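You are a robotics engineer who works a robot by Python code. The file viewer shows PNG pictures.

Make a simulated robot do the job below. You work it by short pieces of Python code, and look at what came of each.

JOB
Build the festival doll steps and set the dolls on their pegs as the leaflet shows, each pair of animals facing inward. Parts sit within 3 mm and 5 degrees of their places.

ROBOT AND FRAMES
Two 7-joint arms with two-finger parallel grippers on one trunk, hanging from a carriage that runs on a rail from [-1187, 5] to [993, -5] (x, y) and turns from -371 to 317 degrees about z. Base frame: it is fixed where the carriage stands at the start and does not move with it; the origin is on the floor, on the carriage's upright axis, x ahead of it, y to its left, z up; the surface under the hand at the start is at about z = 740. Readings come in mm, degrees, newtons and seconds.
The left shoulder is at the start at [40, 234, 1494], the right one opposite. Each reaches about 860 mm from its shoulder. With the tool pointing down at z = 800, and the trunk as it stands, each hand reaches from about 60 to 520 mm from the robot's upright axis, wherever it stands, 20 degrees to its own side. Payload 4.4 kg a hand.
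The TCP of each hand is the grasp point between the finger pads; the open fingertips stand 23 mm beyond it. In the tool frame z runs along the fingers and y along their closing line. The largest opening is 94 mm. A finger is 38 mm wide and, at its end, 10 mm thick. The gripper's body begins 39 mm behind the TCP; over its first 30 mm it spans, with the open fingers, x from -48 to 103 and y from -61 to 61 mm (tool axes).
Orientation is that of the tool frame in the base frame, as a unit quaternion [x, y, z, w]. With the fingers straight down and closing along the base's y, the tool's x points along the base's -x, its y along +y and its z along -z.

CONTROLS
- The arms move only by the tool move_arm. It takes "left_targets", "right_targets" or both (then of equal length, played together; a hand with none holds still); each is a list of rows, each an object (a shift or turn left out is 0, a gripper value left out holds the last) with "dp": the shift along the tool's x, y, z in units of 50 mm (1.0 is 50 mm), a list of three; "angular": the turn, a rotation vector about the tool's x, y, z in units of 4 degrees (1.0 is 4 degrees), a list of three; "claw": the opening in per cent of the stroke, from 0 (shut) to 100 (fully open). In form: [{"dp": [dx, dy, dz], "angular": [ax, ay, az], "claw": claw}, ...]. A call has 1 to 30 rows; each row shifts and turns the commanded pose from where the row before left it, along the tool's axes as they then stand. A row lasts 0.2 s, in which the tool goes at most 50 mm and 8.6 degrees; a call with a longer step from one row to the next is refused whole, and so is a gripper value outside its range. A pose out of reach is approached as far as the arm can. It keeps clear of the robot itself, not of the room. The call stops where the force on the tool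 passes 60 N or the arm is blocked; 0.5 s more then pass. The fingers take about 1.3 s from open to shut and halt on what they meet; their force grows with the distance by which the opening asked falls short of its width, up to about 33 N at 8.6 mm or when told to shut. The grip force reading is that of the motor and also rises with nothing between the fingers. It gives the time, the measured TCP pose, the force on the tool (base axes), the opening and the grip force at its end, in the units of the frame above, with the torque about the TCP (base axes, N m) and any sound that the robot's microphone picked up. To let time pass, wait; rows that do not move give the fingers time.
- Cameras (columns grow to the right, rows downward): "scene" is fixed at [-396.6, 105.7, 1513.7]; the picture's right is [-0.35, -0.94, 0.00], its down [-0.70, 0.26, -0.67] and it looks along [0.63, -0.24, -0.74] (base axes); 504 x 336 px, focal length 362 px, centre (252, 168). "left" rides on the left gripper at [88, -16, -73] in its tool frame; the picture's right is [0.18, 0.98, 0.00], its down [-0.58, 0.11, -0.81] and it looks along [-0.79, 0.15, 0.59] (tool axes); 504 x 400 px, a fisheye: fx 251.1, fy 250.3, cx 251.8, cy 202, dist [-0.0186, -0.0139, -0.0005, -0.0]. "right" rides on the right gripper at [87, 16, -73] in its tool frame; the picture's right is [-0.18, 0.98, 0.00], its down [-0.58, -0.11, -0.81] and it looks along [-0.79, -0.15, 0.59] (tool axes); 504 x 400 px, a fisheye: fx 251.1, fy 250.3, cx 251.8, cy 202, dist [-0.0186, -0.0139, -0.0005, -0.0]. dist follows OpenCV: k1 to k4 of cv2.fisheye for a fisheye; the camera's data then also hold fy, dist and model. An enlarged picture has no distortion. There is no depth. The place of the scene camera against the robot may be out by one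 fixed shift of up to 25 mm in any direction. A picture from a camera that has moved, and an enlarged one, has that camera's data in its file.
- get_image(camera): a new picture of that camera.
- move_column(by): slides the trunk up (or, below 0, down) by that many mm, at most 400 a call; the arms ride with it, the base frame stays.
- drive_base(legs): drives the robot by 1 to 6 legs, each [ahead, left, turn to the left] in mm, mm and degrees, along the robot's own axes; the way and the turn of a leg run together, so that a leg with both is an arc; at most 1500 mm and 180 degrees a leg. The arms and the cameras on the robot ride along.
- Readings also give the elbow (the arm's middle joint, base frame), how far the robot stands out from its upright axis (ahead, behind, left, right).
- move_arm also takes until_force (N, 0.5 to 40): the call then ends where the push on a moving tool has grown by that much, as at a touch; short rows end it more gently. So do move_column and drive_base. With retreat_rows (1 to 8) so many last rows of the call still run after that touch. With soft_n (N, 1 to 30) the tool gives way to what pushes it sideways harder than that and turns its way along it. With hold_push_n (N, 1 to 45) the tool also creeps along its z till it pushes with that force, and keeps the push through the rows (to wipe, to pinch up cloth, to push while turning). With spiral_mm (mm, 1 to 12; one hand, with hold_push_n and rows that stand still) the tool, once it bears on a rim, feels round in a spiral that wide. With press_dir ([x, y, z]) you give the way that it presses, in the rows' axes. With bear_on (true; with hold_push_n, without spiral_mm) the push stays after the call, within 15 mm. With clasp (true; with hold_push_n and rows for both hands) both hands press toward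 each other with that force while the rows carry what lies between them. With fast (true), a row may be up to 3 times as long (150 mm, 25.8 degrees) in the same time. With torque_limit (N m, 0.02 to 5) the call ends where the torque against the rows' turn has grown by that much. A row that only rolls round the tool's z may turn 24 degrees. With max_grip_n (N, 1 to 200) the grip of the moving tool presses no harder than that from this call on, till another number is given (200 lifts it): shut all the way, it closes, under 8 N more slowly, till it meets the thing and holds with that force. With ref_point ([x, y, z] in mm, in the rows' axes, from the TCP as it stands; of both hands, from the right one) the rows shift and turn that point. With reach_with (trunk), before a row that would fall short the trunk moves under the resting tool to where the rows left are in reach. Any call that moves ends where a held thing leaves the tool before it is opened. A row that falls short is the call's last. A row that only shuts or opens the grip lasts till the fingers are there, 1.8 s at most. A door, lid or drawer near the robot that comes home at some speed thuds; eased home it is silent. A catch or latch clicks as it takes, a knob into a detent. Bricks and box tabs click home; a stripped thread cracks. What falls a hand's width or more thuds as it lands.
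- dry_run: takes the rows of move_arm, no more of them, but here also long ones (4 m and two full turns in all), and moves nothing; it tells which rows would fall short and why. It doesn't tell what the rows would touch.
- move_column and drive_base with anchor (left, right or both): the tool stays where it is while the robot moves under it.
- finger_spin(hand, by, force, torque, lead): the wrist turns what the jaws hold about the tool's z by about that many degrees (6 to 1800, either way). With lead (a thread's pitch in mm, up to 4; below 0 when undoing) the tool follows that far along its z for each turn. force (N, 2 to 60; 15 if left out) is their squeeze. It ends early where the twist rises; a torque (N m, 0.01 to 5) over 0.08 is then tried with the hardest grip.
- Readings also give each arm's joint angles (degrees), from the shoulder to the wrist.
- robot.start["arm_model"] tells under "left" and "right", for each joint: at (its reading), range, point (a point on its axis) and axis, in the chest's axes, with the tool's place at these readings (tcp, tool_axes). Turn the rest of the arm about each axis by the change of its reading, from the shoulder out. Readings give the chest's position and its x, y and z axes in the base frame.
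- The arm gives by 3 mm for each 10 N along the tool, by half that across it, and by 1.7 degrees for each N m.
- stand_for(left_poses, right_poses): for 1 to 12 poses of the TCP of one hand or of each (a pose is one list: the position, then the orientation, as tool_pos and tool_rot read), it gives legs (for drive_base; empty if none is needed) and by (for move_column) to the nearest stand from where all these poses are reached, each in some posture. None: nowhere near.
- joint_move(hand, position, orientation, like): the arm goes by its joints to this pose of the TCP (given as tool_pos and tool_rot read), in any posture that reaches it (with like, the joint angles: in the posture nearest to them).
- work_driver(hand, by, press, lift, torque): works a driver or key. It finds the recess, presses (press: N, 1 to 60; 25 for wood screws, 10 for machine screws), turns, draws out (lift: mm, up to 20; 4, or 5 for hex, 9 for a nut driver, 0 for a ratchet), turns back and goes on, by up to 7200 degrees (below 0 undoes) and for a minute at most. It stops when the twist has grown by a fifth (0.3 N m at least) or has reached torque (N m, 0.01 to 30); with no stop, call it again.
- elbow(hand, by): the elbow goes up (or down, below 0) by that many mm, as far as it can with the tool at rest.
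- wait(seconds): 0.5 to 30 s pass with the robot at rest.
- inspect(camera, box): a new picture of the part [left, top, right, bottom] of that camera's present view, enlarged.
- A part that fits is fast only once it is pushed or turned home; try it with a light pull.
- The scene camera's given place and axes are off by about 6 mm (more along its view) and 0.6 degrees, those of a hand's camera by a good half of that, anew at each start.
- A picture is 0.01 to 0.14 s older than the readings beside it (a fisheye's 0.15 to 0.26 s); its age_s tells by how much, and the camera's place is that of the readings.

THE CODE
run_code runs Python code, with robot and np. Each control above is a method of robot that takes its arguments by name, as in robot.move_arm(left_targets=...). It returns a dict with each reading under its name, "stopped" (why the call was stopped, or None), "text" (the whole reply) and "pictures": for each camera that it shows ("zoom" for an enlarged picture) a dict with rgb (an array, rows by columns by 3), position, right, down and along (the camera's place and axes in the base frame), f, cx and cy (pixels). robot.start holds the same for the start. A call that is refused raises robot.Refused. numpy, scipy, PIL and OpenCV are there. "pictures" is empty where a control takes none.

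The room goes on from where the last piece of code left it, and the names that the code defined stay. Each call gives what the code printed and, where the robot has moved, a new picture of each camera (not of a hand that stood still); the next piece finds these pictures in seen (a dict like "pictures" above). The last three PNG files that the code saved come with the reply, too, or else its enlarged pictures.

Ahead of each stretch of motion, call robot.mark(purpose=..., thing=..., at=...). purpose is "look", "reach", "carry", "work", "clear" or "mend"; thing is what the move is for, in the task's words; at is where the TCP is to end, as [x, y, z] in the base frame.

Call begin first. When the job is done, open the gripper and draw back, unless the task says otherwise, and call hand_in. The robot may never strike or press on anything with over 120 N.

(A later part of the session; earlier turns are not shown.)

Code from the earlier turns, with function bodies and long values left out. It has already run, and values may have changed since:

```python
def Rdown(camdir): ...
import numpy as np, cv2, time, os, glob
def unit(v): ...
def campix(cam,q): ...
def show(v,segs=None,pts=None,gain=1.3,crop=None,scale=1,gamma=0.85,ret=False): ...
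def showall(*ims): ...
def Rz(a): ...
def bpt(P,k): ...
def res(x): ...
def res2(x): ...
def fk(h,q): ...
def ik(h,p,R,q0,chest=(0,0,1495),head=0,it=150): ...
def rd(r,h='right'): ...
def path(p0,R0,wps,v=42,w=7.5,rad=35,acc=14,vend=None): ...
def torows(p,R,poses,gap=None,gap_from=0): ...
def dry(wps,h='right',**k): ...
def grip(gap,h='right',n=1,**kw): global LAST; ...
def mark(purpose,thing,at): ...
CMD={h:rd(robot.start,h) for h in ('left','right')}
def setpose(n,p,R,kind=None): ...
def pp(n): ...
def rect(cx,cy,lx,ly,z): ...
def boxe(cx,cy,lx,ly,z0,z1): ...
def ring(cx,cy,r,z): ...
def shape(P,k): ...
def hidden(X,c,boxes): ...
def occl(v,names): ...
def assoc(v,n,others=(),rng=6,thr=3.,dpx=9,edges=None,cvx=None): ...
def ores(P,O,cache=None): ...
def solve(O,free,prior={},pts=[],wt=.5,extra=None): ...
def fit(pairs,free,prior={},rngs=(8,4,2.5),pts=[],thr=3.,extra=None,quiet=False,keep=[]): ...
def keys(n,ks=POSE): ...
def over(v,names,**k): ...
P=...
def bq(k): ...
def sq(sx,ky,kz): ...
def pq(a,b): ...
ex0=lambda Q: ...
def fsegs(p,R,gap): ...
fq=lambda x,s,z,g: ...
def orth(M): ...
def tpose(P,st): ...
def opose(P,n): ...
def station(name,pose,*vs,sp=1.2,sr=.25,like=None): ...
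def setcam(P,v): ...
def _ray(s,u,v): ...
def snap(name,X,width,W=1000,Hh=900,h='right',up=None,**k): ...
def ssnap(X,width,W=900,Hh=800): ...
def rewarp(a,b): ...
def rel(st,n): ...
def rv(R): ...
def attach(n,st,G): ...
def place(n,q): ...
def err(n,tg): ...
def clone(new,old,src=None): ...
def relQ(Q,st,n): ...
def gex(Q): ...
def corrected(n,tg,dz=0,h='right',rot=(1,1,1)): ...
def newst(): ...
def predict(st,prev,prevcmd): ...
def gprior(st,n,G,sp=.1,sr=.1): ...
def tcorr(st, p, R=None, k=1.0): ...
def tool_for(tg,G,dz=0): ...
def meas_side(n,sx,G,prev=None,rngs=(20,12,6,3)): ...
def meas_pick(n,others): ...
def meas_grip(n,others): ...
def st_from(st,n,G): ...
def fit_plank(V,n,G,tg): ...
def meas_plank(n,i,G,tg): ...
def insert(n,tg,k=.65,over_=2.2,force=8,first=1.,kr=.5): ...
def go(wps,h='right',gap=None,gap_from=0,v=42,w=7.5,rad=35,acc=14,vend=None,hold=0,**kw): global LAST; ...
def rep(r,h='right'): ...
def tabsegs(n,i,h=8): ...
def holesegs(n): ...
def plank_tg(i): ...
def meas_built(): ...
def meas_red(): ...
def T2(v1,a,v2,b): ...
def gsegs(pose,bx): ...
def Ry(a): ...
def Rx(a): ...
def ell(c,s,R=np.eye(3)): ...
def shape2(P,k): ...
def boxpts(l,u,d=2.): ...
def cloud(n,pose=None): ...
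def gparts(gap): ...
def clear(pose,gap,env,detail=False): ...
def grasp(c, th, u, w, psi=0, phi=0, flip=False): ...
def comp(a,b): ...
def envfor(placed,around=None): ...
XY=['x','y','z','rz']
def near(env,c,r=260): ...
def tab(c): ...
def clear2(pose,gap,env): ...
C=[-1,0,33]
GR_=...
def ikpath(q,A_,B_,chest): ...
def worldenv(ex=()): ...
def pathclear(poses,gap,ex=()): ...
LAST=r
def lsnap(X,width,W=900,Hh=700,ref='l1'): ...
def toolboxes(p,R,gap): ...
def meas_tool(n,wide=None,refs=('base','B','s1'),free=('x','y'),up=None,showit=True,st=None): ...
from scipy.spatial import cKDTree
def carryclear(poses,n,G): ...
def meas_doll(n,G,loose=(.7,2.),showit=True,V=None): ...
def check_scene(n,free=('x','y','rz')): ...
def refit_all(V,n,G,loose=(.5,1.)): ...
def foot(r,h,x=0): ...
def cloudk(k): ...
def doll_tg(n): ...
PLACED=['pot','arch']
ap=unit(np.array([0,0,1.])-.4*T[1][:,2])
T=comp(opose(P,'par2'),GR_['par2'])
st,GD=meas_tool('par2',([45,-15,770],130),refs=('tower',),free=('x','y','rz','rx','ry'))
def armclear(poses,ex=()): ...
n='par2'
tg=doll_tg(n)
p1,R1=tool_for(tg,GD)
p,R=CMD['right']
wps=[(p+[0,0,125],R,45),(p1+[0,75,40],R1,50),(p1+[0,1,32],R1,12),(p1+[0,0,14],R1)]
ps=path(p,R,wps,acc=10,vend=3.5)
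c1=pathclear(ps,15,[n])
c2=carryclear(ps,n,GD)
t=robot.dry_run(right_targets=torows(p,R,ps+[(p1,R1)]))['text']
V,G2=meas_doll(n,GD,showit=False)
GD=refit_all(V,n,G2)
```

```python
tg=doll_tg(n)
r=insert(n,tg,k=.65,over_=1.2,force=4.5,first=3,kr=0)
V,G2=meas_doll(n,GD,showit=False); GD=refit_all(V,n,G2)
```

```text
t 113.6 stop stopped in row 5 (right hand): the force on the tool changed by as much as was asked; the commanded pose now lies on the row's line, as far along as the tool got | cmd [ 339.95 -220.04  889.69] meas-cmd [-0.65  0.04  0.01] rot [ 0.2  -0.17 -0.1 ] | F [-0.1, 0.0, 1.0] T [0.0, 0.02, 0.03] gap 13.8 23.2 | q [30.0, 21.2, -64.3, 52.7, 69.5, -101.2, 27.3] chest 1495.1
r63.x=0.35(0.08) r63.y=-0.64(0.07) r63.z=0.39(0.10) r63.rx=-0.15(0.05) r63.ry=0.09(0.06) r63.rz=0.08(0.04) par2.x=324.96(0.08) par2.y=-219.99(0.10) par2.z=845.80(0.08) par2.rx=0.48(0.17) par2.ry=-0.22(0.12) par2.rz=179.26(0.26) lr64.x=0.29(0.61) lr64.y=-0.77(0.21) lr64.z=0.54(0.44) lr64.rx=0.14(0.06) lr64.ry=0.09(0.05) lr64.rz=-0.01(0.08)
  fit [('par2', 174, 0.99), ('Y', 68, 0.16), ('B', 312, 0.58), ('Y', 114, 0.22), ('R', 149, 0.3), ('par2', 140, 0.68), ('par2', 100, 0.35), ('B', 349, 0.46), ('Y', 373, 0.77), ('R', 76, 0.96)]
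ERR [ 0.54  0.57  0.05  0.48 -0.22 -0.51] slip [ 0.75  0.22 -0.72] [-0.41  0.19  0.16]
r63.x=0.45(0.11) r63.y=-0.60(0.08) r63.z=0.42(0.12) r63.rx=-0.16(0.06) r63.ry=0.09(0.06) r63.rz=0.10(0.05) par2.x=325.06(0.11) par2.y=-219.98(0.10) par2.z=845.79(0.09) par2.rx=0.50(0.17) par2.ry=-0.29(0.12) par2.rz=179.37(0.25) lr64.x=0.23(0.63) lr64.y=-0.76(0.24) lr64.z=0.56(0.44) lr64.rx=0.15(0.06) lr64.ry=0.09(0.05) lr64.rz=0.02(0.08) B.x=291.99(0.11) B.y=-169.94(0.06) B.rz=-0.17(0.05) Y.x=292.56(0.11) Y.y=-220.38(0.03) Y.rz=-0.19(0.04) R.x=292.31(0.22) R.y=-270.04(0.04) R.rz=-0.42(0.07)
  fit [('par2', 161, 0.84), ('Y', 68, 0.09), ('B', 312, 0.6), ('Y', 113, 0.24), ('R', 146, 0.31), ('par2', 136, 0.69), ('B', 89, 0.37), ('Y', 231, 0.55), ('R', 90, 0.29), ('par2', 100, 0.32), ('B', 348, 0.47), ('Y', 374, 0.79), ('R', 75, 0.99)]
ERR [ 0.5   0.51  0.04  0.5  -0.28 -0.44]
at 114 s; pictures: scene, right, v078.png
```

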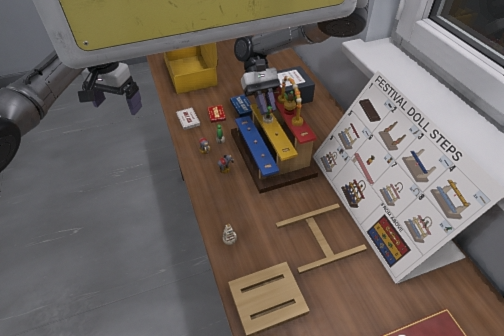

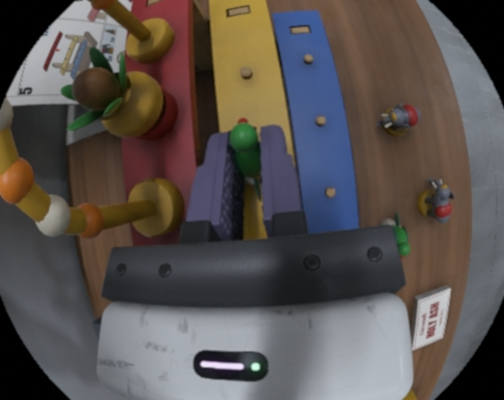

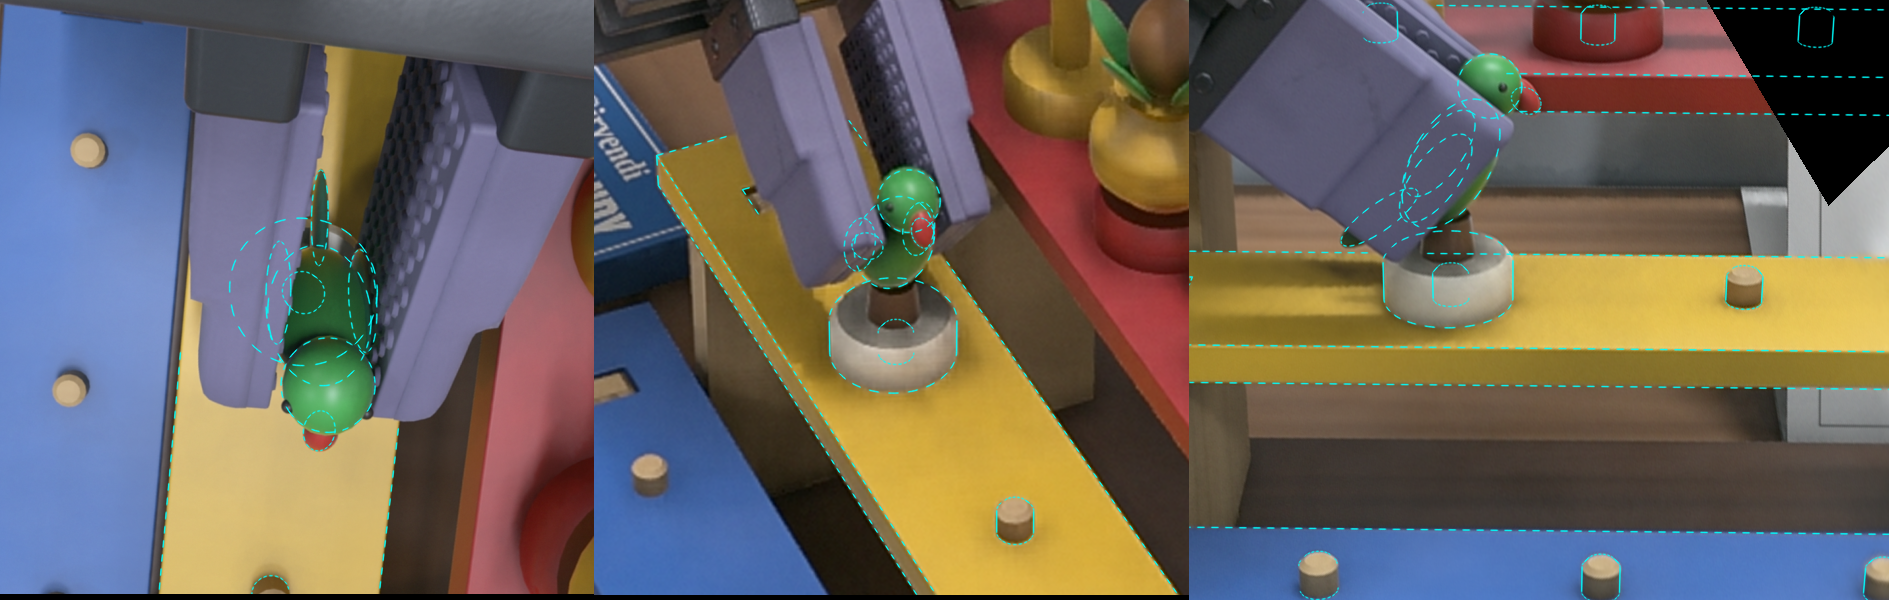

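```python
PLACED=['pot','arch','par2']
s,d,m=check_scene('par1')
GR_['par1']=grasp(C,45,5,20.5); T=comp(opose(P,'par1'),GR_['par1']); p,R=CMD['right']; ap=unit(np.array([0,0,1.])-.3*T[1][:,2])
out=unit(-R[:,2]+[0,0,.25]); Rm=Rz(262)@Ry(-12)@Rdown(0)
wps=[(p+38*out,R,14),([392,-110,925],Rm,50),(T[0]+55*ap,T[1],25),(T[0]+14*ap,T[1])]
ps=path(p,R,wps,acc=11,vend=6,w=8.5); c1=pathclear(ps,22); print(len(ps),c1,armclear(ps),clear(T,26,worldenv(['par1']),True))
print(robot.dry_run(right_targets=torows(p,R,ps[::2]+[T]))['text'])
Tp=comp(doll_tg('par1'),GR_['par1']); print(clear(Tp,21.5,worldenv(['par1']),True))
print(robot.dry_run(right_targets=torows(p,R,ps[::3]+[T,(T[0]+[0,0,110],T[1]),(Tp[0]+[0,75,40],Tp[1]),(Tp[0]+[0,0,30],Tp[1]),Tp]))['text'])
```

```text
par1.x=404.21(0.07) par1.y=-93.29(0.05) par1.rz=-15.92(0.30)
  fit [('par1', 239, 0.41)]
par1 moved [-0.1   0.16  0.    0.    0.    0.2 ]
28 [(1.8, 'par2', 'tip-1', 0), (2.3, 'R', 'fin-1', 1), (4.9, 'par1', 'tip-1', 27), (48.5, 'Y', 'tip-1', 7), (53.1, 'arch', 'cam', 12)] (58, 0, [238.0, -343.0, 1195.0]) [(5.9, 'el1', 'fin-1'), (7.5, 'el1', 'body'), (9.9, 'el1', 'tip-1'), (12.6, 'el2', 'back')]
every row is in reach
[(1.5, 'R', 'fin1'), (5.5, 'R', 'tip1'), (6.4, 'arch', 'body'), (8.4, 'R', 'back')]
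every row is in reach
at 114 s; pictures: scene, 1314_zoom.png, 1315_zoom.png
```

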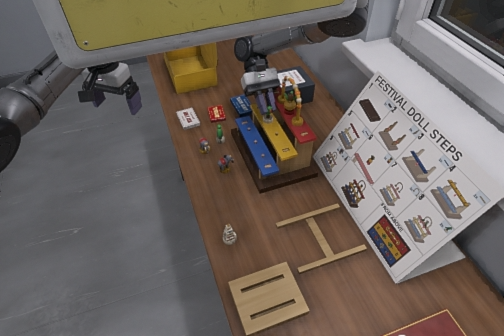

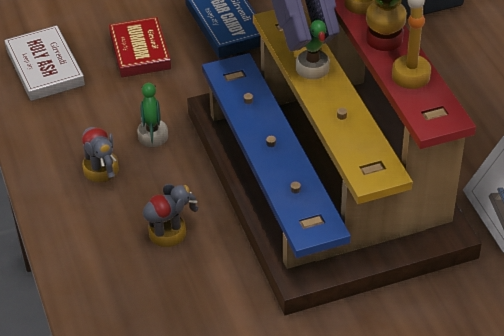

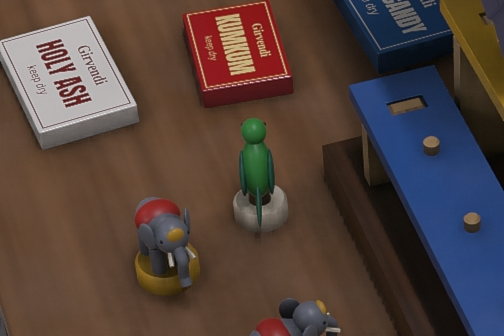

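```python
wps[0]=(p+46*out,R,14); ps=path(p,R,wps,acc=8,vend=6,w=8.5); print(len(ps)); assert len(ps)<=30
mark('clear','first parrot',wps[0][0]); r=grip(22)
mark('reach','second parrot',T[0]); r=go(wps,acc=8,vend=6,w=8.5,gap=26,gap_from=8)
st,G=meas_tool('par1',([385,-160,790],160),refs=('B','base','s0'),free=('x','y','rz'))
s,d,m=check_scene('par2'); print(err('par2',doll_tg('par2'))); over(s,['par2'])
```

```text
29
t 114.3 stop None | cmd [ 339.95 -220.04  889.69] meas-cmd [-0.65  0.04  0.01] rot [ 0.2  -0.17 -0.1 ] | F [0.0, -0.06, 0.14] T [0.01, 0.0, 0.01] gap 22.0 0.1 | q [30.0, 21.2, -64.3, 52.7, 69.5, -101.2, 27.3] chest 1495.1
t 120.6 stop None | cmd [383.59 -87.4  796.07] meas-cmd [-0.09  0.6   0.63] rot [ 0.21  0.08 -0.17] | F [0.3, -0.5, 0.8] T [-0.02, 0.02, -0.04] gap 26.0 0.0 | q [35.3, 5.2, -122.1, 53.9, -4.4, -63.4, -42.8] chest 1495.5
r65.x=-0.72(0.09) r65.y=0.13(0.05) r65.z=-1.70(0.11) r65.rx=-0.46(0.06) r65.ry=-0.14(0.07) r65.rz=0.24(0.05) par1.x=404.30(0.08) par1.y=-93.55(0.08) par1.rz=-15.96(0.22)
  fit [('par1', 246, 0.69), ('B', 273, 0.26), ('base', 133, 0.64), ('s0', 51, 1.5)]
tool - grasp pose, tool axes [  6.51  -0.66 -11.49] rot [-0.25 -0.07  0.1 ]
par2.x=324.94(0.10) par2.y=-219.97(0.08) par2.rz=177.61(0.58)
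  fit [('par2', 172, 0.79)]
par2 moved [-0.12  0.01  0.    0.    0.   -1.76]
[ 0.38  0.52  0.04  0.5  -0.28 -2.2 ]
at 121 s; pictures: scene, right, v079.png, v080.png
```

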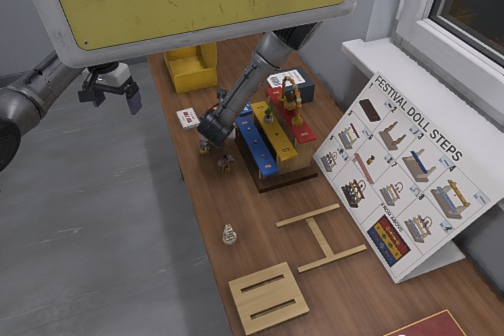

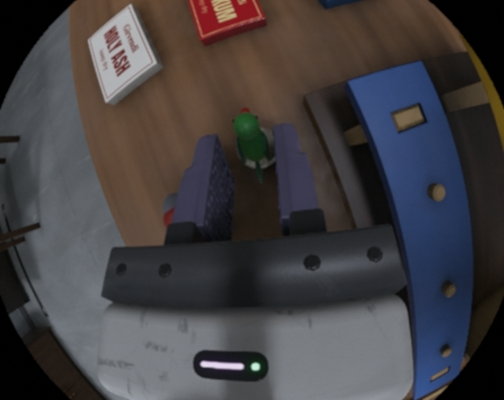

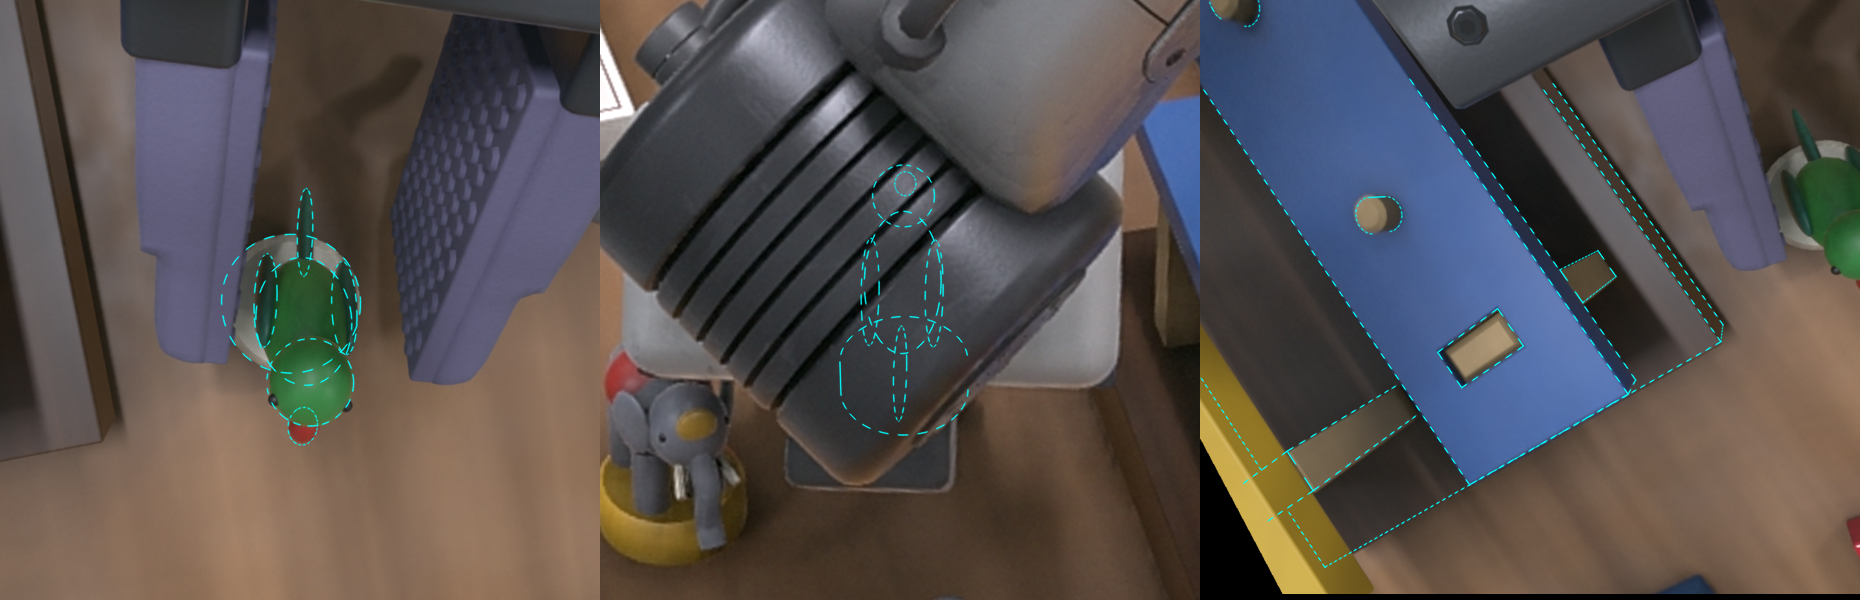

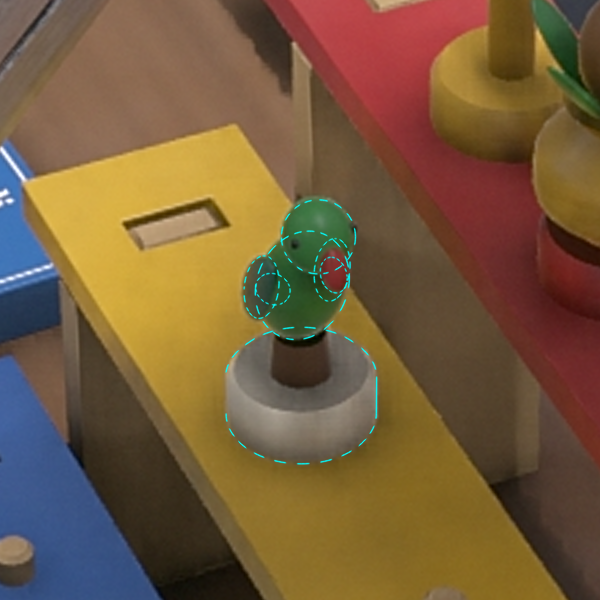

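```python
P['par2.rx']=P['par2.ry']=0.; O=fit([(s,['par2'])],keys('par2',['x','y','rz']),{},rngs=(5,3),thr=4)
n='par1'; T=comp(opose(P,n),GR_[n])
r=go([tcorr(st,T[0]+[0,0,.8])],v=8,acc=5,vend=3)
r=grip(0,max_grip_n=25)
st,GD=meas_tool(n,([385,-160,790],160),refs=('B','base','s0'),free=('x','y','rz'),showit=False)
assert 12.5<LAST['right_finger_gap']<17
tg=doll_tg(n); p1,R1=tool_for(tg,GD); p,R=CMD['right']
wps=[(p+[0,0,135],R,55),(p1+[0,65,40],R1,40),(p1+[0,1.5,32],R1,12),(p1+[0,.5,14],R1)]
ps=path(p,R,wps,acc=10,vend=3.5); c1=pathclear(ps,15,[n]); c2=carryclear(ps,n,GD); print(len(ps),c1,c2,armclear(ps),clear((p1,R1),21,worldenv([n]),True))
t=robot.dry_run(right_targets=torows(p,R,ps+[(p1,R1)]))['text']; print(t); assert 'every row' in t and c1[0][0]>4 and c2[0][0]>5 and armclear(ps)[0]>30
mark('carry','second parrot',p1); r=go(wps,acc=10,vend=3.5)
V,G2=meas_doll(n,GD,showit=False); GD=refit_all(V,n,G2); print(LAST['right_elbow'])
```

```text
par2.x=324.85(0.09) par2.y=-220.08(0.07) par2.rz=178.80(0.55)
  fit [('par2', 175, 0.68)]
t 121.8 stop None | cmd [386.81 -89.05 784.15] meas-cmd [0.19 0.25 0.15] rot [ 0.17  0.08 -0.07] | F [1.4, 0.4, -1.0] T [-0.02, -0.01, -0.01] gap 26.0 0.0 | q [33.8, 3.6, -122.1, 48.3, -5.0, -60.1, -42.2] chest 1495.5
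t 122.8 stop None | cmd [386.81 -89.05 784.15] meas-cmd [0.39 0.15 0.15] rot [ 0.17  0.08 -0.07] | F [-0.09, 0.21, -0.06] T [-0.02, -0.02, 0.0] gap 14.1 24.4 | q [33.8, 3.6, -122.1, 48.3, -5.0, -60.1, -42.2] chest 1495.5
r66.x=-0.90(0.07) r66.y=0.39(0.05) r66.z=-1.95(0.13) r66.rx=-0.11(0.07) r66.ry=0.20(0.06) r66.rz=-0.07(0.04) par1.x=404.07(0.08) par1.y=-93.84(0.09) par1.rz=-16.18(0.27)
  fit [('par1', 166, 1.03), ('B', 270, 0.3), ('base', 153, 0.48), ('s0', 55, 0.53)]
tool - grasp pose, tool axes [ 0.39 -0.17  0.29] rot [0.06 0.29 0.12]
17 [(4.8, 'arch', 'body', 16), (5.6, 'R', 'fin1', 15), (10.6, 'el1', 'body', 0), (41.3, 'B', 'tip1', 3), (57.2, 'Y', 'tip1', 9)] [(12.5, 'Y', 16), (14.4, 'R', 14), (25.2, 'base', 0), (27.5, 'arch', 14), (27.9, 'par2', 16)] (83, 1, [248.0, -248.0, 1182.0]) [(1.9, 'R', 'fin1'), (5.7, 'arch', 'body'), (5.9, 'R', 'tip1'), (8.5, 'R', 'back')]
every row is in reach
t 126.6 stop None | cmd [ 242.01 -219.54  903.79] meas-cmd [ 2.39  0.24 -0.09] rot [-0.06  0.3  -0.33] | F [-0.4, -0.6, 0.1] T [-0.02, -0.01, -0.01] gap 14.1 24.4 | q [34.3, 40.1, -123.0, 103.7, -30.4, -76.2, -52.9] chest 1495.1
r67.x=-1.16(0.11) r67.y=0.77(0.06) r67.z=0.28(0.14) r67.rx=-0.09(0.05) r67.ry=-0.19(0.07) r67.rz=0.05(0.03) par1.x=261.43(0.10) par1.y=-219.08(0.19) par1.z=859.22(0.10) par1.rx=-0.34(0.30) par1.ry=0.70(0.16) par1.rz=-0.69(0.33) lr68.x=0.04(0.60) lr68.y=0.25(0.24) lr68.z=-0.18(0.48) lr68.rx=-0.01(0.06) lr68.ry=0.01(0.05) lr68.rz=0.01(0.08)
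  fit [('par1', 180, 0.99), ('Y', 86, 0.05), ('B', 119, 0.2), ('Y', 116, 0.2), ('R', 209, 0.28), ('par1', 5, 0.23), ('par1', 99, 0.62), ('B', 232, 0.29), ('Y', 317, 0.67), ('R', 181, 0.62)]
ERR [ 0.87  1.19 13.46 -0.35  0.7  -0.49] slip [-0.69  0.11  0.3 ] [-0.3  -0.59  0.01]
r67.x=-1.07(0.15) r67.y=0.80(0.10) r67.z=0.33(0.14) r67.rx=-0.11(0.07) r67.ry=-0.16(0.07) r67.rz=0.09(0.05) par1.x=261.46(0.14) par1.y=-219.10(0.18) par1.z=859.18(0.10) par1.rx=-0.47(0.28) par1.ry=0.76(0.16) par1.rz=-0.74(0.31) lr68.x=0.13(0.64) lr68.y=0.21(0.27) lr68.z=-0.06(0.48) lr68.rx=0.01(0.06) lr68.ry=0.01(0.05) lr68.rz=0.00(0.08) B.x=292.02(0.13) B.y=-169.88(0.06) B.rz=-0.27(0.06) Y.x=292.64(0.09) Y.y=-220.34(0.04) Y.rz=-0.14(0.03) R.x=292.50(0.25) R.y=-269.98(0.07) R.rz=-0.37(0.06)
  fit [('par1', 168, 0.92), ('Y', 84, 0.07), ('B', 119, 0.09), ('Y', 113, 0.1), ('R', 208, 0.22), ('par1', 5, 0.23), ('B', 72, 0.21), ('Y', 223, 0.31), ('R', 12, 1.22), ('par1', 92, 0.54), ('B', 233, 0.2), ('Y', 314, 0.61), ('R', 182, 0.55)]
ERR [ 0.82  1.17 13.43 -0.48  0.76 -0.61]
[197.1, -458.8, 1233.8]
at 127 s; pictures: scene, right, v081.png
```

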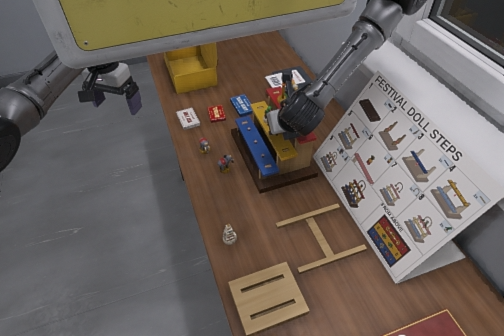

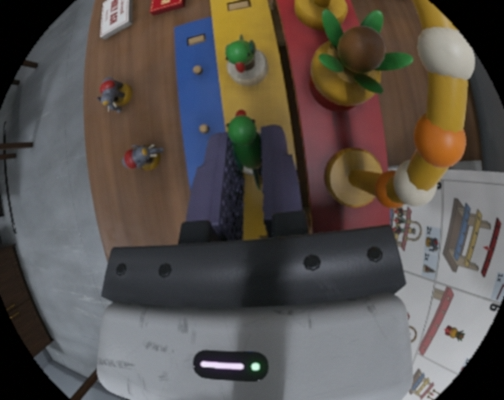

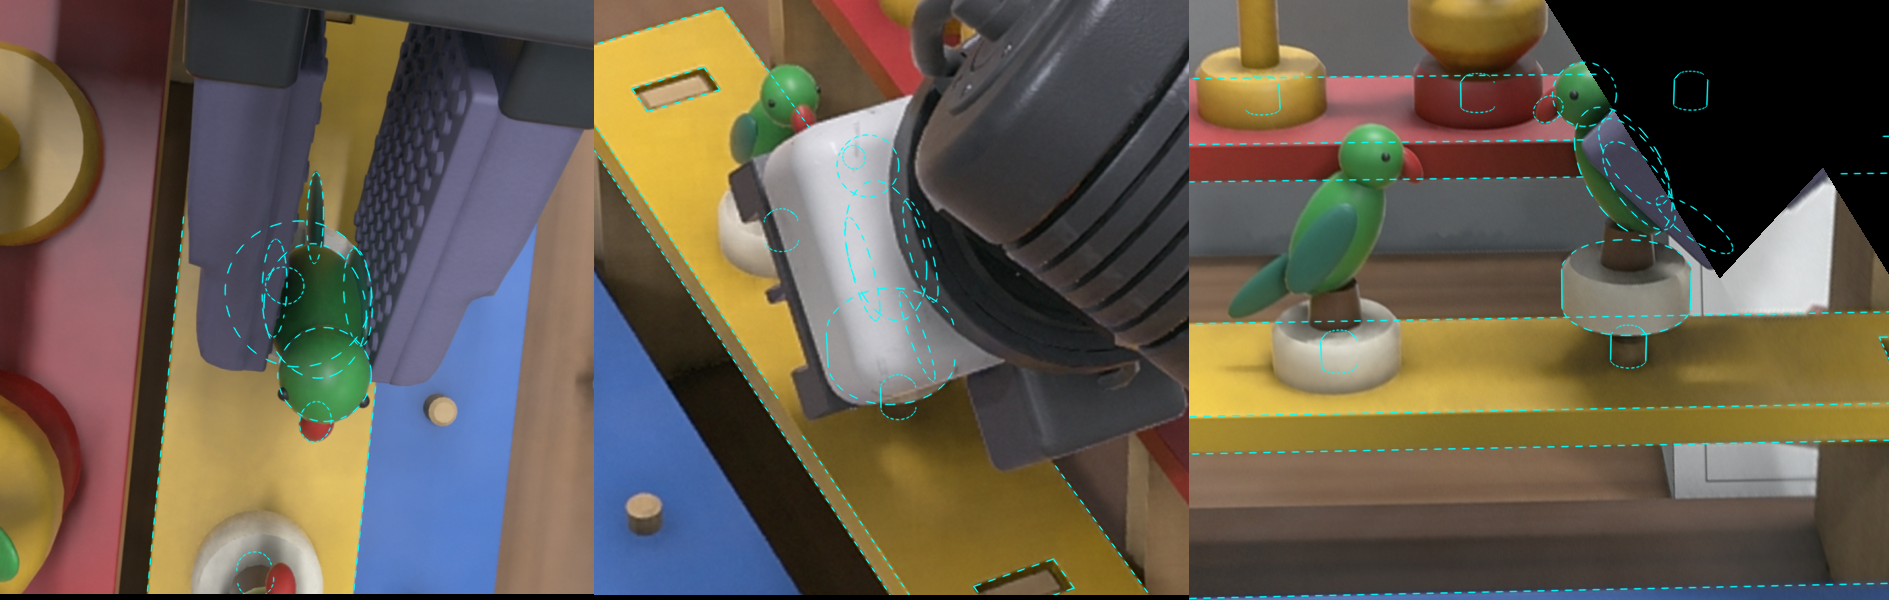

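```python
tg=doll_tg(n)
r=insert(n,tg,k=.65,over_=1.2,force=4.5,first=3,kr=0)
V,G2=meas_doll(n,GD,showit=False); GD=refit_all(V,n,G2)
c=snap(V[0].st,pp('par2')[:3]+[0,0,28],90,600,600,up=[1,0,0]); s.tool=None
O=fit([(c,['par2']),(s,['par2']),(V[3],['par2'])],keys('par2',XY),{},rngs=(6,4,3),thr=4); print(err('par2',doll_tg('par2'))); over(c,['par2'])
```

```text
t 127.9 stop None | cmd [ 241.47 -220.3   889.16] meas-cmd [0.33 1.2  2.24] rot [ 0.13 -0.07  0.12] | F [0.3, -0.7, 1.8] T [0.02, -0.04, -0.02] gap 14.1 24.1 | q [33.2, 39.2, -123.0, 100.8, -31.6, -74.9, -51.6] chest 1495.2
r69.x=-1.03(0.11) r69.y=-0.08(0.06) r69.z=-0.47(0.13) r69.rx=-0.29(0.06) r69.ry=-0.05(0.08) r69.rz=-0.15(0.04) par1.x=259.16(0.10) par1.y=-219.69(0.19) par1.z=846.33(0.09) par1.rx=-0.45(0.29) par1.ry=0.29(0.14) par1.rz=-0.53(0.33) lr70.x=-0.15(0.59) lr70.y=-0.10(0.19) lr70.z=0.86(0.47) lr70.rx=0.15(0.06) lr70.ry=0.00(0.05) lr70.rz=0.06(0.07)
  fit [('par1', 176, 0.85), ('Y', 79, 0.61), ('B', 125, 0.41), ('Y', 125, 0.26), ('R', 200, 0.46), ('par1', 128, 0.51), ('B', 359, 0.52), ('Y', 304, 0.9), ('R', 181, 0.5)]
ERR [-1.48  0.57  0.58 -0.45  0.29 -0.39] slip [ 0.16 -0.01 -0.08] [0.01 0.22 0.02]
r69.x=-0.94(0.16) r69.y=0.13(0.10) r69.z=-0.29(0.13) r69.rx=-0.29(0.07) r69.ry=0.01(0.07) r69.rz=-0.21(0.05) par1.x=259.20(0.16) par1.y=-219.47(0.18) par1.z=846.39(0.09) par1.rx=-0.49(0.26) par1.ry=0.38(0.14) par1.rz=-0.47(0.31) lr70.x=0.06(0.63) lr70.y=-0.26(0.23) lr70.z=0.96(0.47) lr70.rx=0.17(0.06) lr70.ry=-0.03(0.05) lr70.rz=0.02(0.08) B.x=292.14(0.14) B.y=-169.87(0.05) B.rz=-0.31(0.06) Y.x=291.79(0.09) Y.y=-220.09(0.04) Y.rz=-0.27(0.03) R.x=292.49(0.22) R.y=-269.90(0.08) R.rz=-0.39(0.07)
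  fit [('par1', 170, 0.72), ('Y', 70, 0.16), ('B', 126, 0.17), ('Y', 113, 0.12), ('R', 199, 0.24), ('B', 78, 0.31), ('Y', 208, 0.35), ('par1', 124, 0.42), ('B', 360, 0.47), ('Y', 308, 0.96), ('R', 178, 0.5)]
ERR [-0.59  0.46  0.64 -0.49  0.38 -0.2 ]
par2.x=324.27(0.04) par2.y=-219.93(0.04) par2.z=845.93(0.06) par2.rz=179.52(0.25)
  fit [('par2', 201, 0.62), ('par2', 166, 1.18), ('par2', 210, 0.85)]
[ 0.48  0.3   0.17  0.    0.   -0.21]
at 128 s; pictures: scene, right, v082.png, v083.png
```

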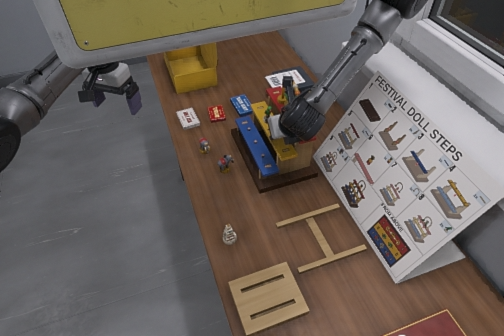

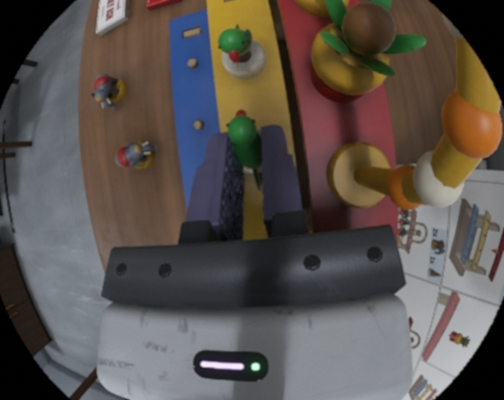

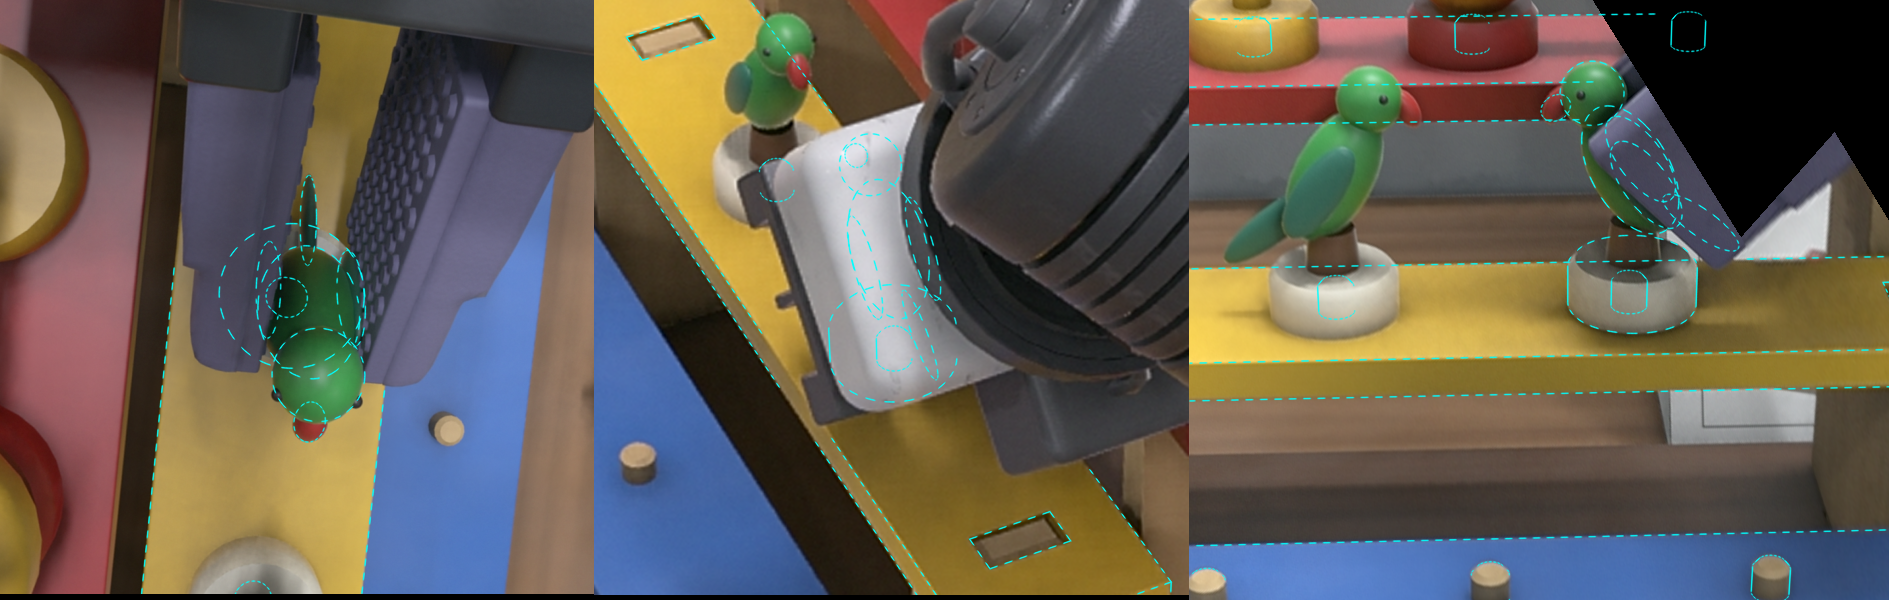

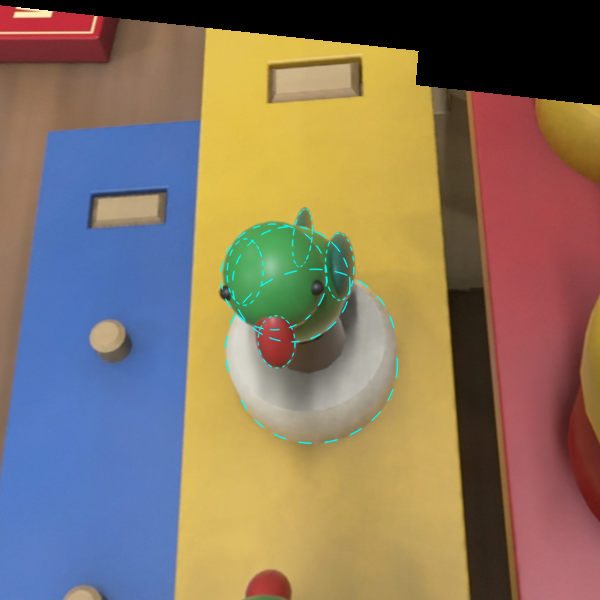

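```python
PLACED=['pot','arch','par2','par1']
s,d,m=check_scene('tower')
GR_['tower']=grasp([0,0,37.5],0,0,18); T=comp(opose(P,'tower'),GR_['tower']); Tp=comp(doll_tg('tower'),GR_['tower']); p,R=CMD['right']; p=p-[0,0,.8]
print(clear(Tp,30,worldenv(['tower']),True))
out=unit(-R[:,2]+[0,0,.1])
wps=[(p+46*out,R,14),([150,-130,945],Rz(290)@Ry(-20)@Rdown(0),50),(T[0]+[0,0,60],T[1],25),(T[0]+[0,0,14],T[1])]
ps=path(p,R,wps,acc=8,vend=6,w=8.5); c1=pathclear(ps,22); print(len(ps),c1,armclear(ps))
GR_['el2']=grasp([-3,0,35],0,-10,18,flip=True); GR_['el1']=grasp([-3,0,35],0,10,18)
E2=comp(opose(P,'el2'),GR_['el2']); E2p=comp(doll_tg('el2'),GR_['el2']); E1=comp(opose(P,'el1'),GR_['el1']); E1p=comp(doll_tg('el1'),GR_['el1']); up_=lambda T,z:(T[0]+[0,0,z],T[1])
print(robot.dry_run(right_targets=torows(*CMD['right'],ps[::3]+[T,up_(T,100),up_(Tp,40),Tp,up_(Tp,50),up_(E2,90),E2,up_(E2,90),up_(E2p,30),E2p,up_(E2p,40),up_(E1,80),E1,up_(E1,90),up_(E1p,30),E1p]))['text'])
env=worldenv(['el1','el2','tower']); env['tower']=cloud('tower',doll_tg('tower')); print(clear(E2p,28,env,True),clear(E1p,28,env,True),clear(E2,34,worldenv(['el2']),True))
```

```text
tower.x=56.93(0.07) tower.y=-12.99(0.04) tower.rz=183.27(0.49)
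  fit [('tower', 202, 0.5)]
tower moved [-0.37  0.18  0.    0.    0.    0.28]
[(6.7, 'par1', 'back'), (7.2, 'par2', 'back'), (8.1, 'Y', 'tip1'), (8.2, 'Y', 'tip-1')]
30 [(1.0, 'par1', 'tip-1', 0), (1.1, 'R', 'fin1', 1), (4.0, 'tower', 'tip-1', 29), (81.7, 'Y', 'tip1', 11)] (85, 0, [191.0, -451.0, 1228.0])
every row is in reach
[(1.2, 'Y', 'fin-1'), (3.1, 's1', 'tip-1'), (3.2, 'Y', 'tip-1'), (9.8, 's1', 'fin-1')] [(1.2, 'Y', 'fin-1'), (2.7, 's0', 'tip-1'), (3.1, 'Y', 'tip-1'), (9.8, 's0', 'fin-1')] [(41.8, 'el1', 'fin1'), (44.0, 'el1', 'tip1'), (52.6, 'el1', 'body'), (54.2, 'B', 'back')]
at 128 s; pictures: scene, 1438_zoom.png, 1439_zoom.png
```

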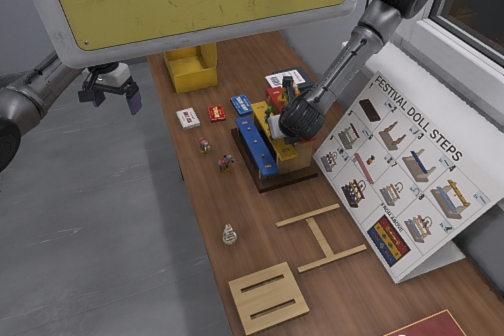

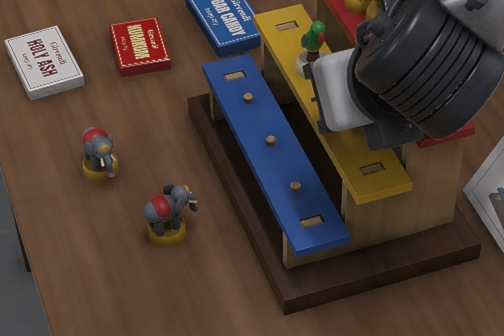

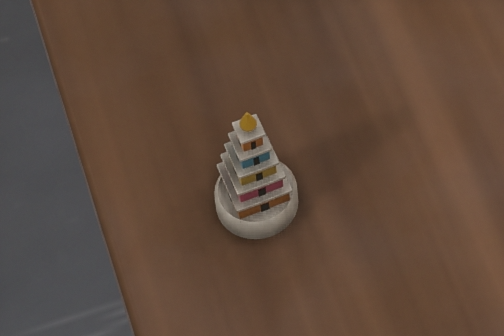

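```python
r=go([(p,R)],v=3,acc=4)
mark('clear','second parrot',wps[0][0]); r=grip(22)
mark('reach','tower',T[0]); r=go(wps,acc=8,vend=6,w=8.5,gap=32,gap_from=8)
st,G=meas_tool('tower',None,free=('x','y','rz'))
P['par1.rx']=P['par1.ry']=0.; P['par1.z']=doll_tg('par1')[0][2]
s,d,m=check_scene('par1'); print(err('par1',doll_tg('par1'))); over(s,['par1'])
```

```text
t 128.2 stop None | cmd [ 241.47 -220.3   888.36] meas-cmd [0.33 1.2  3.04] rot [ 0.13 -0.07  0.12] | F [-0.9, -0.3, 3.9] T [0.06, -0.1, -0.04] gap 14.1 24.5 | q [33.2, 39.2, -123.0, 100.8, -31.6, -74.9, -51.6] chest 1495.1
t 129.4 stop None | cmd [ 241.47 -220.3   888.36] meas-cmd [0.23 1.1  3.04] rot [0.02 0.04 0.07] | F [-0.23, 0.1, 0.47] T [0.02, -0.01, -0.01] gap 22.1 0.1 | q [33.2, 39.2, -123.0, 100.8, -31.5, -74.9, -51.6] chest 1495.1
t 135.7 stop None | cmd [ 56.93 -12.99 807.91] meas-cmd [-0.03  1.19  2.19] rot [ 0.23 -0.11 -0.06] | F [-0.2, 1.2, -0.2] T [0.03, 0.01, 0.0] gap 32.2 0.0 | q [-17.9, 9.8, -59.8, 82.7, -11.6, -65.5, 61.4] chest 1495.1
r71.x=0.00(1.20) r71.y=-0.00(1.20) r71.z=1.15(0.24) r71.rx=-0.19(0.09) r71.ry=0.22(0.13) r71.rz=0.00(0.25) tower.x=57.40(1.22) tower.y=-13.51(1.20) tower.rz=183.35(0.39)
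  fit [('tower', 236, 0.18)]
tool - grasp pose, tool axes [  0.44   1.76 -17.33] rot [ 0.05  0.12 -0.14]
par1.x=259.34(0.07) par1.y=-220.00(0.05) par1.rz=-0.14(0.29)
  fit [('par1', 256, 0.54)]
par1 moved [ 0.14 -0.53  0.    0.    0.    0.32]
[-0.45 -0.07  0.    0.    0.    0.13]
at 136 s; pictures: scene, right, v084.png, v085.png
```

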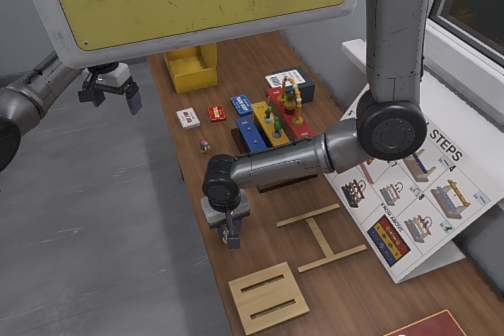

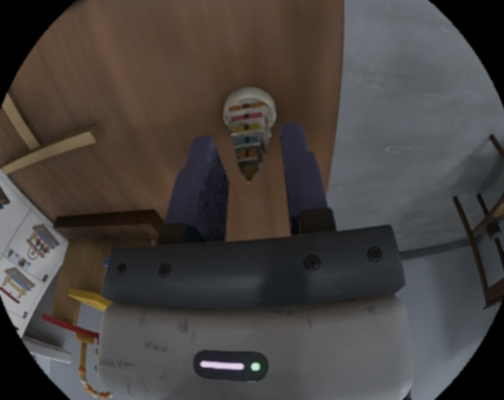

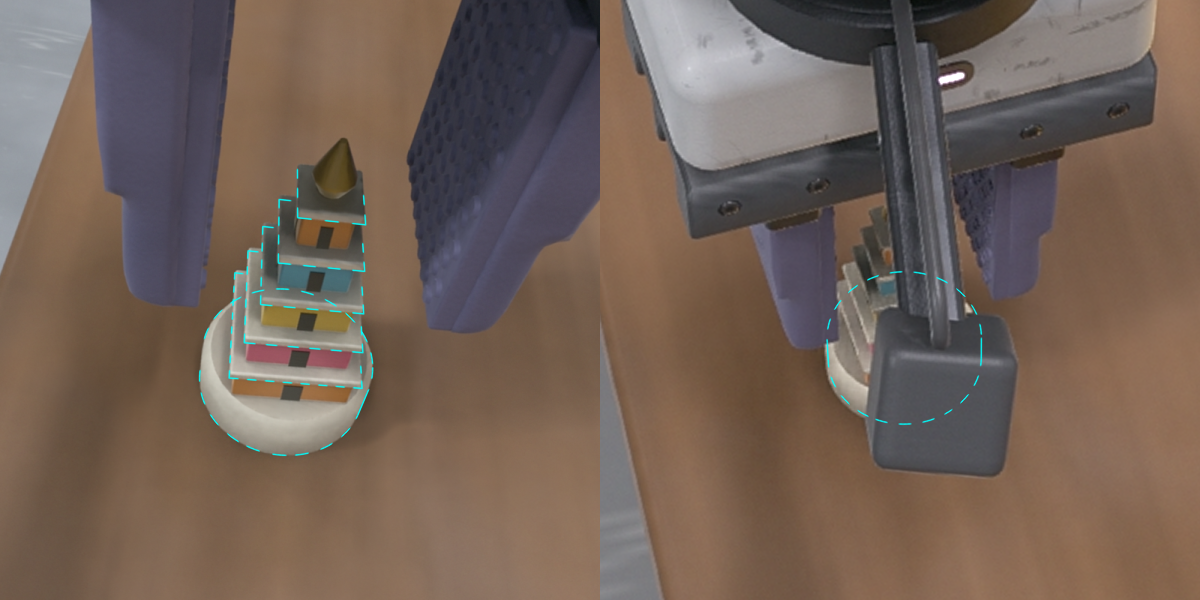

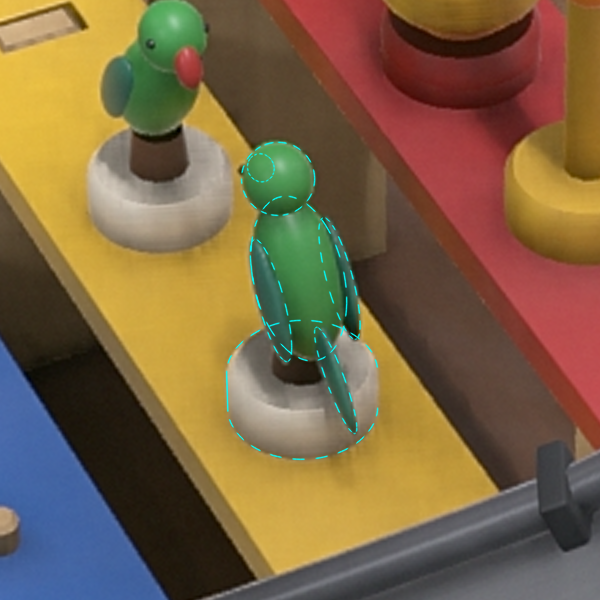

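```python
n='tower'; T=comp(opose(P,n),GR_[n]); q,_=tpose(P,st); d=T[0]-q; p,R=CMD['right']
r=go([(p+d*[.6,.6,1]+[0,0,1.5],R)],v=10,acc=5,vend=4,gap=28)
r=grip(0,max_grip_n=25)
st,GD=meas_tool(n,([215,-150,780],200),free=('x','y','rz','rx','ry'))
assert 13<LAST['right_finger_gap']<22
tg=doll_tg(n); p1,R1=tool_for(tg,GD); p,R=CMD['right']
wps=[(p+[5,0,115],None,50),(p1+[-15,45,42],R1,30),(p1+[0,.5,32],R1,12),(p1+[0,0,13.5],R1)]
wps.insert(0,(p+[0,0,12],R,1))
ps=path(p,R,wps,acc=10,vend=3.5); c1=pathclear(ps,18,[n]); c2=carryclear(ps,n,GD); print(len(ps),c1,c2,armclear(ps),clear((p1,R1),30,worldenv([n]),True))
t=robot.dry_run(right_targets=torows(p,R,ps+[(p1,R1)]))['text']; print(t); assert 'every row' in t and c1[0][0]>4 and c2[0][0]>5 and armclear(ps)[0]>30 and abs(P['tower.rx'])+abs(P['tower.ry'])<3
mark('carry','tower',p1); r=go(wps,acc=10,vend=3.5)
V,G2=meas_doll(n,GD,showit=False); GD=refit_all(V,n,G2); print(LAST['right_elbow'])
```

```text
t 136.9 stop None | cmd [ 57.23 -14.02 792.08] meas-cmd [-0.63  0.22  2.42] rot [ 0.23 -0.11 -0.06] | F [1.0, -0.2, -0.1] T [-0.01, 0.0, 0.03] gap 28.3 0.0 | q [-17.2, 9.0, -59.6, 78.8, -11.6, -62.6, 61.6] chest 1495.1
t 138.1 stop None | cmd [ 57.23 -14.02 792.08] meas-cmd [-0.53  0.22  2.42] rot [ 0.35 -0.1  -0.06] | F [0.15, 0.04, -0.07] T [0.0, 0.04, 0.03] gap 16.3 24.1 | q [-17.2, 9.0, -59.6, 78.8, -11.6, -62.6, 61.6] chest 1495.1
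r72.x=-0.75(0.77) r72.y=-0.55(0.67) r72.z=-0.86(0.44) r72.rx=-0.15(0.13) r72.ry=0.11(0.20) r72.rz=-0.10(0.18) tower.x=56.41(0.61) tower.y=-14.23(0.63) tower.rz=183.14(0.51) tower.rx=-0.05(0.19) tower.ry=0.02(0.41)
  fit [('tower', 144, 0.21), ('base', 84, 0.25)]
tool - grasp pose, tool axes [ 0.49 -0.14  0.28] rot [ 0.25 -0.02 -0.03]
23 [(9.0, 'Y', 'tip-1', 22), (77.3, 'B', 'tip-1', 13), (140.8, 'base', 'tip-1', 3)] [(5.2, 'B', 22), (11.5, 'Y', 20), (29.4, 'par2', 20), (30.0, 'par1', 20), (57.3, 'base', 22)] (60, 22, [-13.0, -248.0, 1123.0]) [(7.0, 'par1', 'back'), (7.2, 'par2', 'back'), (8.6, 'Y', 'tip1'), (8.7, 'Y', 'tip-1')]
every row is in reach
t 143.0 stop None | cmd [ 292.   -169.37  872.32] meas-cmd [ 0.6  -1.23  0.78] rot [0.35 0.08 0.02] | F [-0.3, 1.3, -0.5] T [0.01, -0.01, 0.0] gap 16.3 24.9 | q [-13.4, 1.6, -12.0, 93.4, -1.1, -79.7, 102.6] chest 1495.2
r73.x=-1.19(0.09) r73.y=-0.43(0.08) r73.z=1.83(0.07) r73.rx=-0.30(0.08) r73.ry=-0.08(0.04) r73.rz=0.05(0.03) tower.x=291.50(0.07) tower.y=-171.51(0.07) tower.z=819.30(0.11) tower.rx=0.44(0.17) tower.ry=0.02(0.09) tower.rz=89.77(0.32) lr74.x=0.83(0.55) lr74.y=-0.35(0.26) lr74.z=1.10(0.50) lr74.rx=0.18(0.07) lr74.ry=0.08(0.05) lr74.rz=-0.06(0.07)
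  fit [('tower', 163, 0.29), ('B', 227, 0.48), ('B', 373, 0.25), ('Y', 250, 0.65), ('R', 27, 0.83), ('tower', 51, 0.7), ('tower', 124, 0.4), ('B', 430, 0.66), ('Y', 253, 0.98)]
ERR [-0.64 -1.65 15.71  0.44  0.02  0.08] slip [-0.04 -0.06  0.4 ] [ 0.02  0.38 -0.01]
r73.x=-1.37(0.13) r73.y=-0.45(0.09) r73.z=1.87(0.08) r73.rx=-0.25(0.08) r73.ry=-0.11(0.05) r73.rz=0.10(0.05) tower.x=291.35(0.11) tower.y=-171.48(0.08) tower.z=819.37(0.12) tower.rx=0.48(0.17) tower.ry=0.00(0.10) tower.rz=89.83(0.30) lr74.x=0.52(0.58) lr74.y=-0.24(0.27) lr74.z=1.12(0.50) lr74.rx=0.18(0.07) lr74.ry=0.08(0.05) lr74.rz=-0.03(0.08) B.x=291.97(0.10) B.y=-169.85(0.04) B.rz=-0.27(0.04) Y.x=291.78(0.14) Y.y=-220.10(0.05) Y.rz=-0.35(0.05) R.x=292.26(0.31) R.y=-269.99(0.40) R.rz=-0.41(0.18)
  fit [('tower', 159, 0.27), ('B', 223, 0.46), ('B', 373, 0.23), ('Y', 250, 0.67), ('R', 25, 0.45), ('tower', 49, 0.78), ('B', 230, 0.56), ('Y', 88, 0.28), ('tower', 125, 0.37), ('B', 425, 0.64), ('Y', 250, 0.87)]
ERR [-0.63 -1.63 15.78  0.48  0.    0.1 ]
[-18.0, -239.4, 1123.5]
at 143 s; pictures: scene, right, v086.png, v087.png
```

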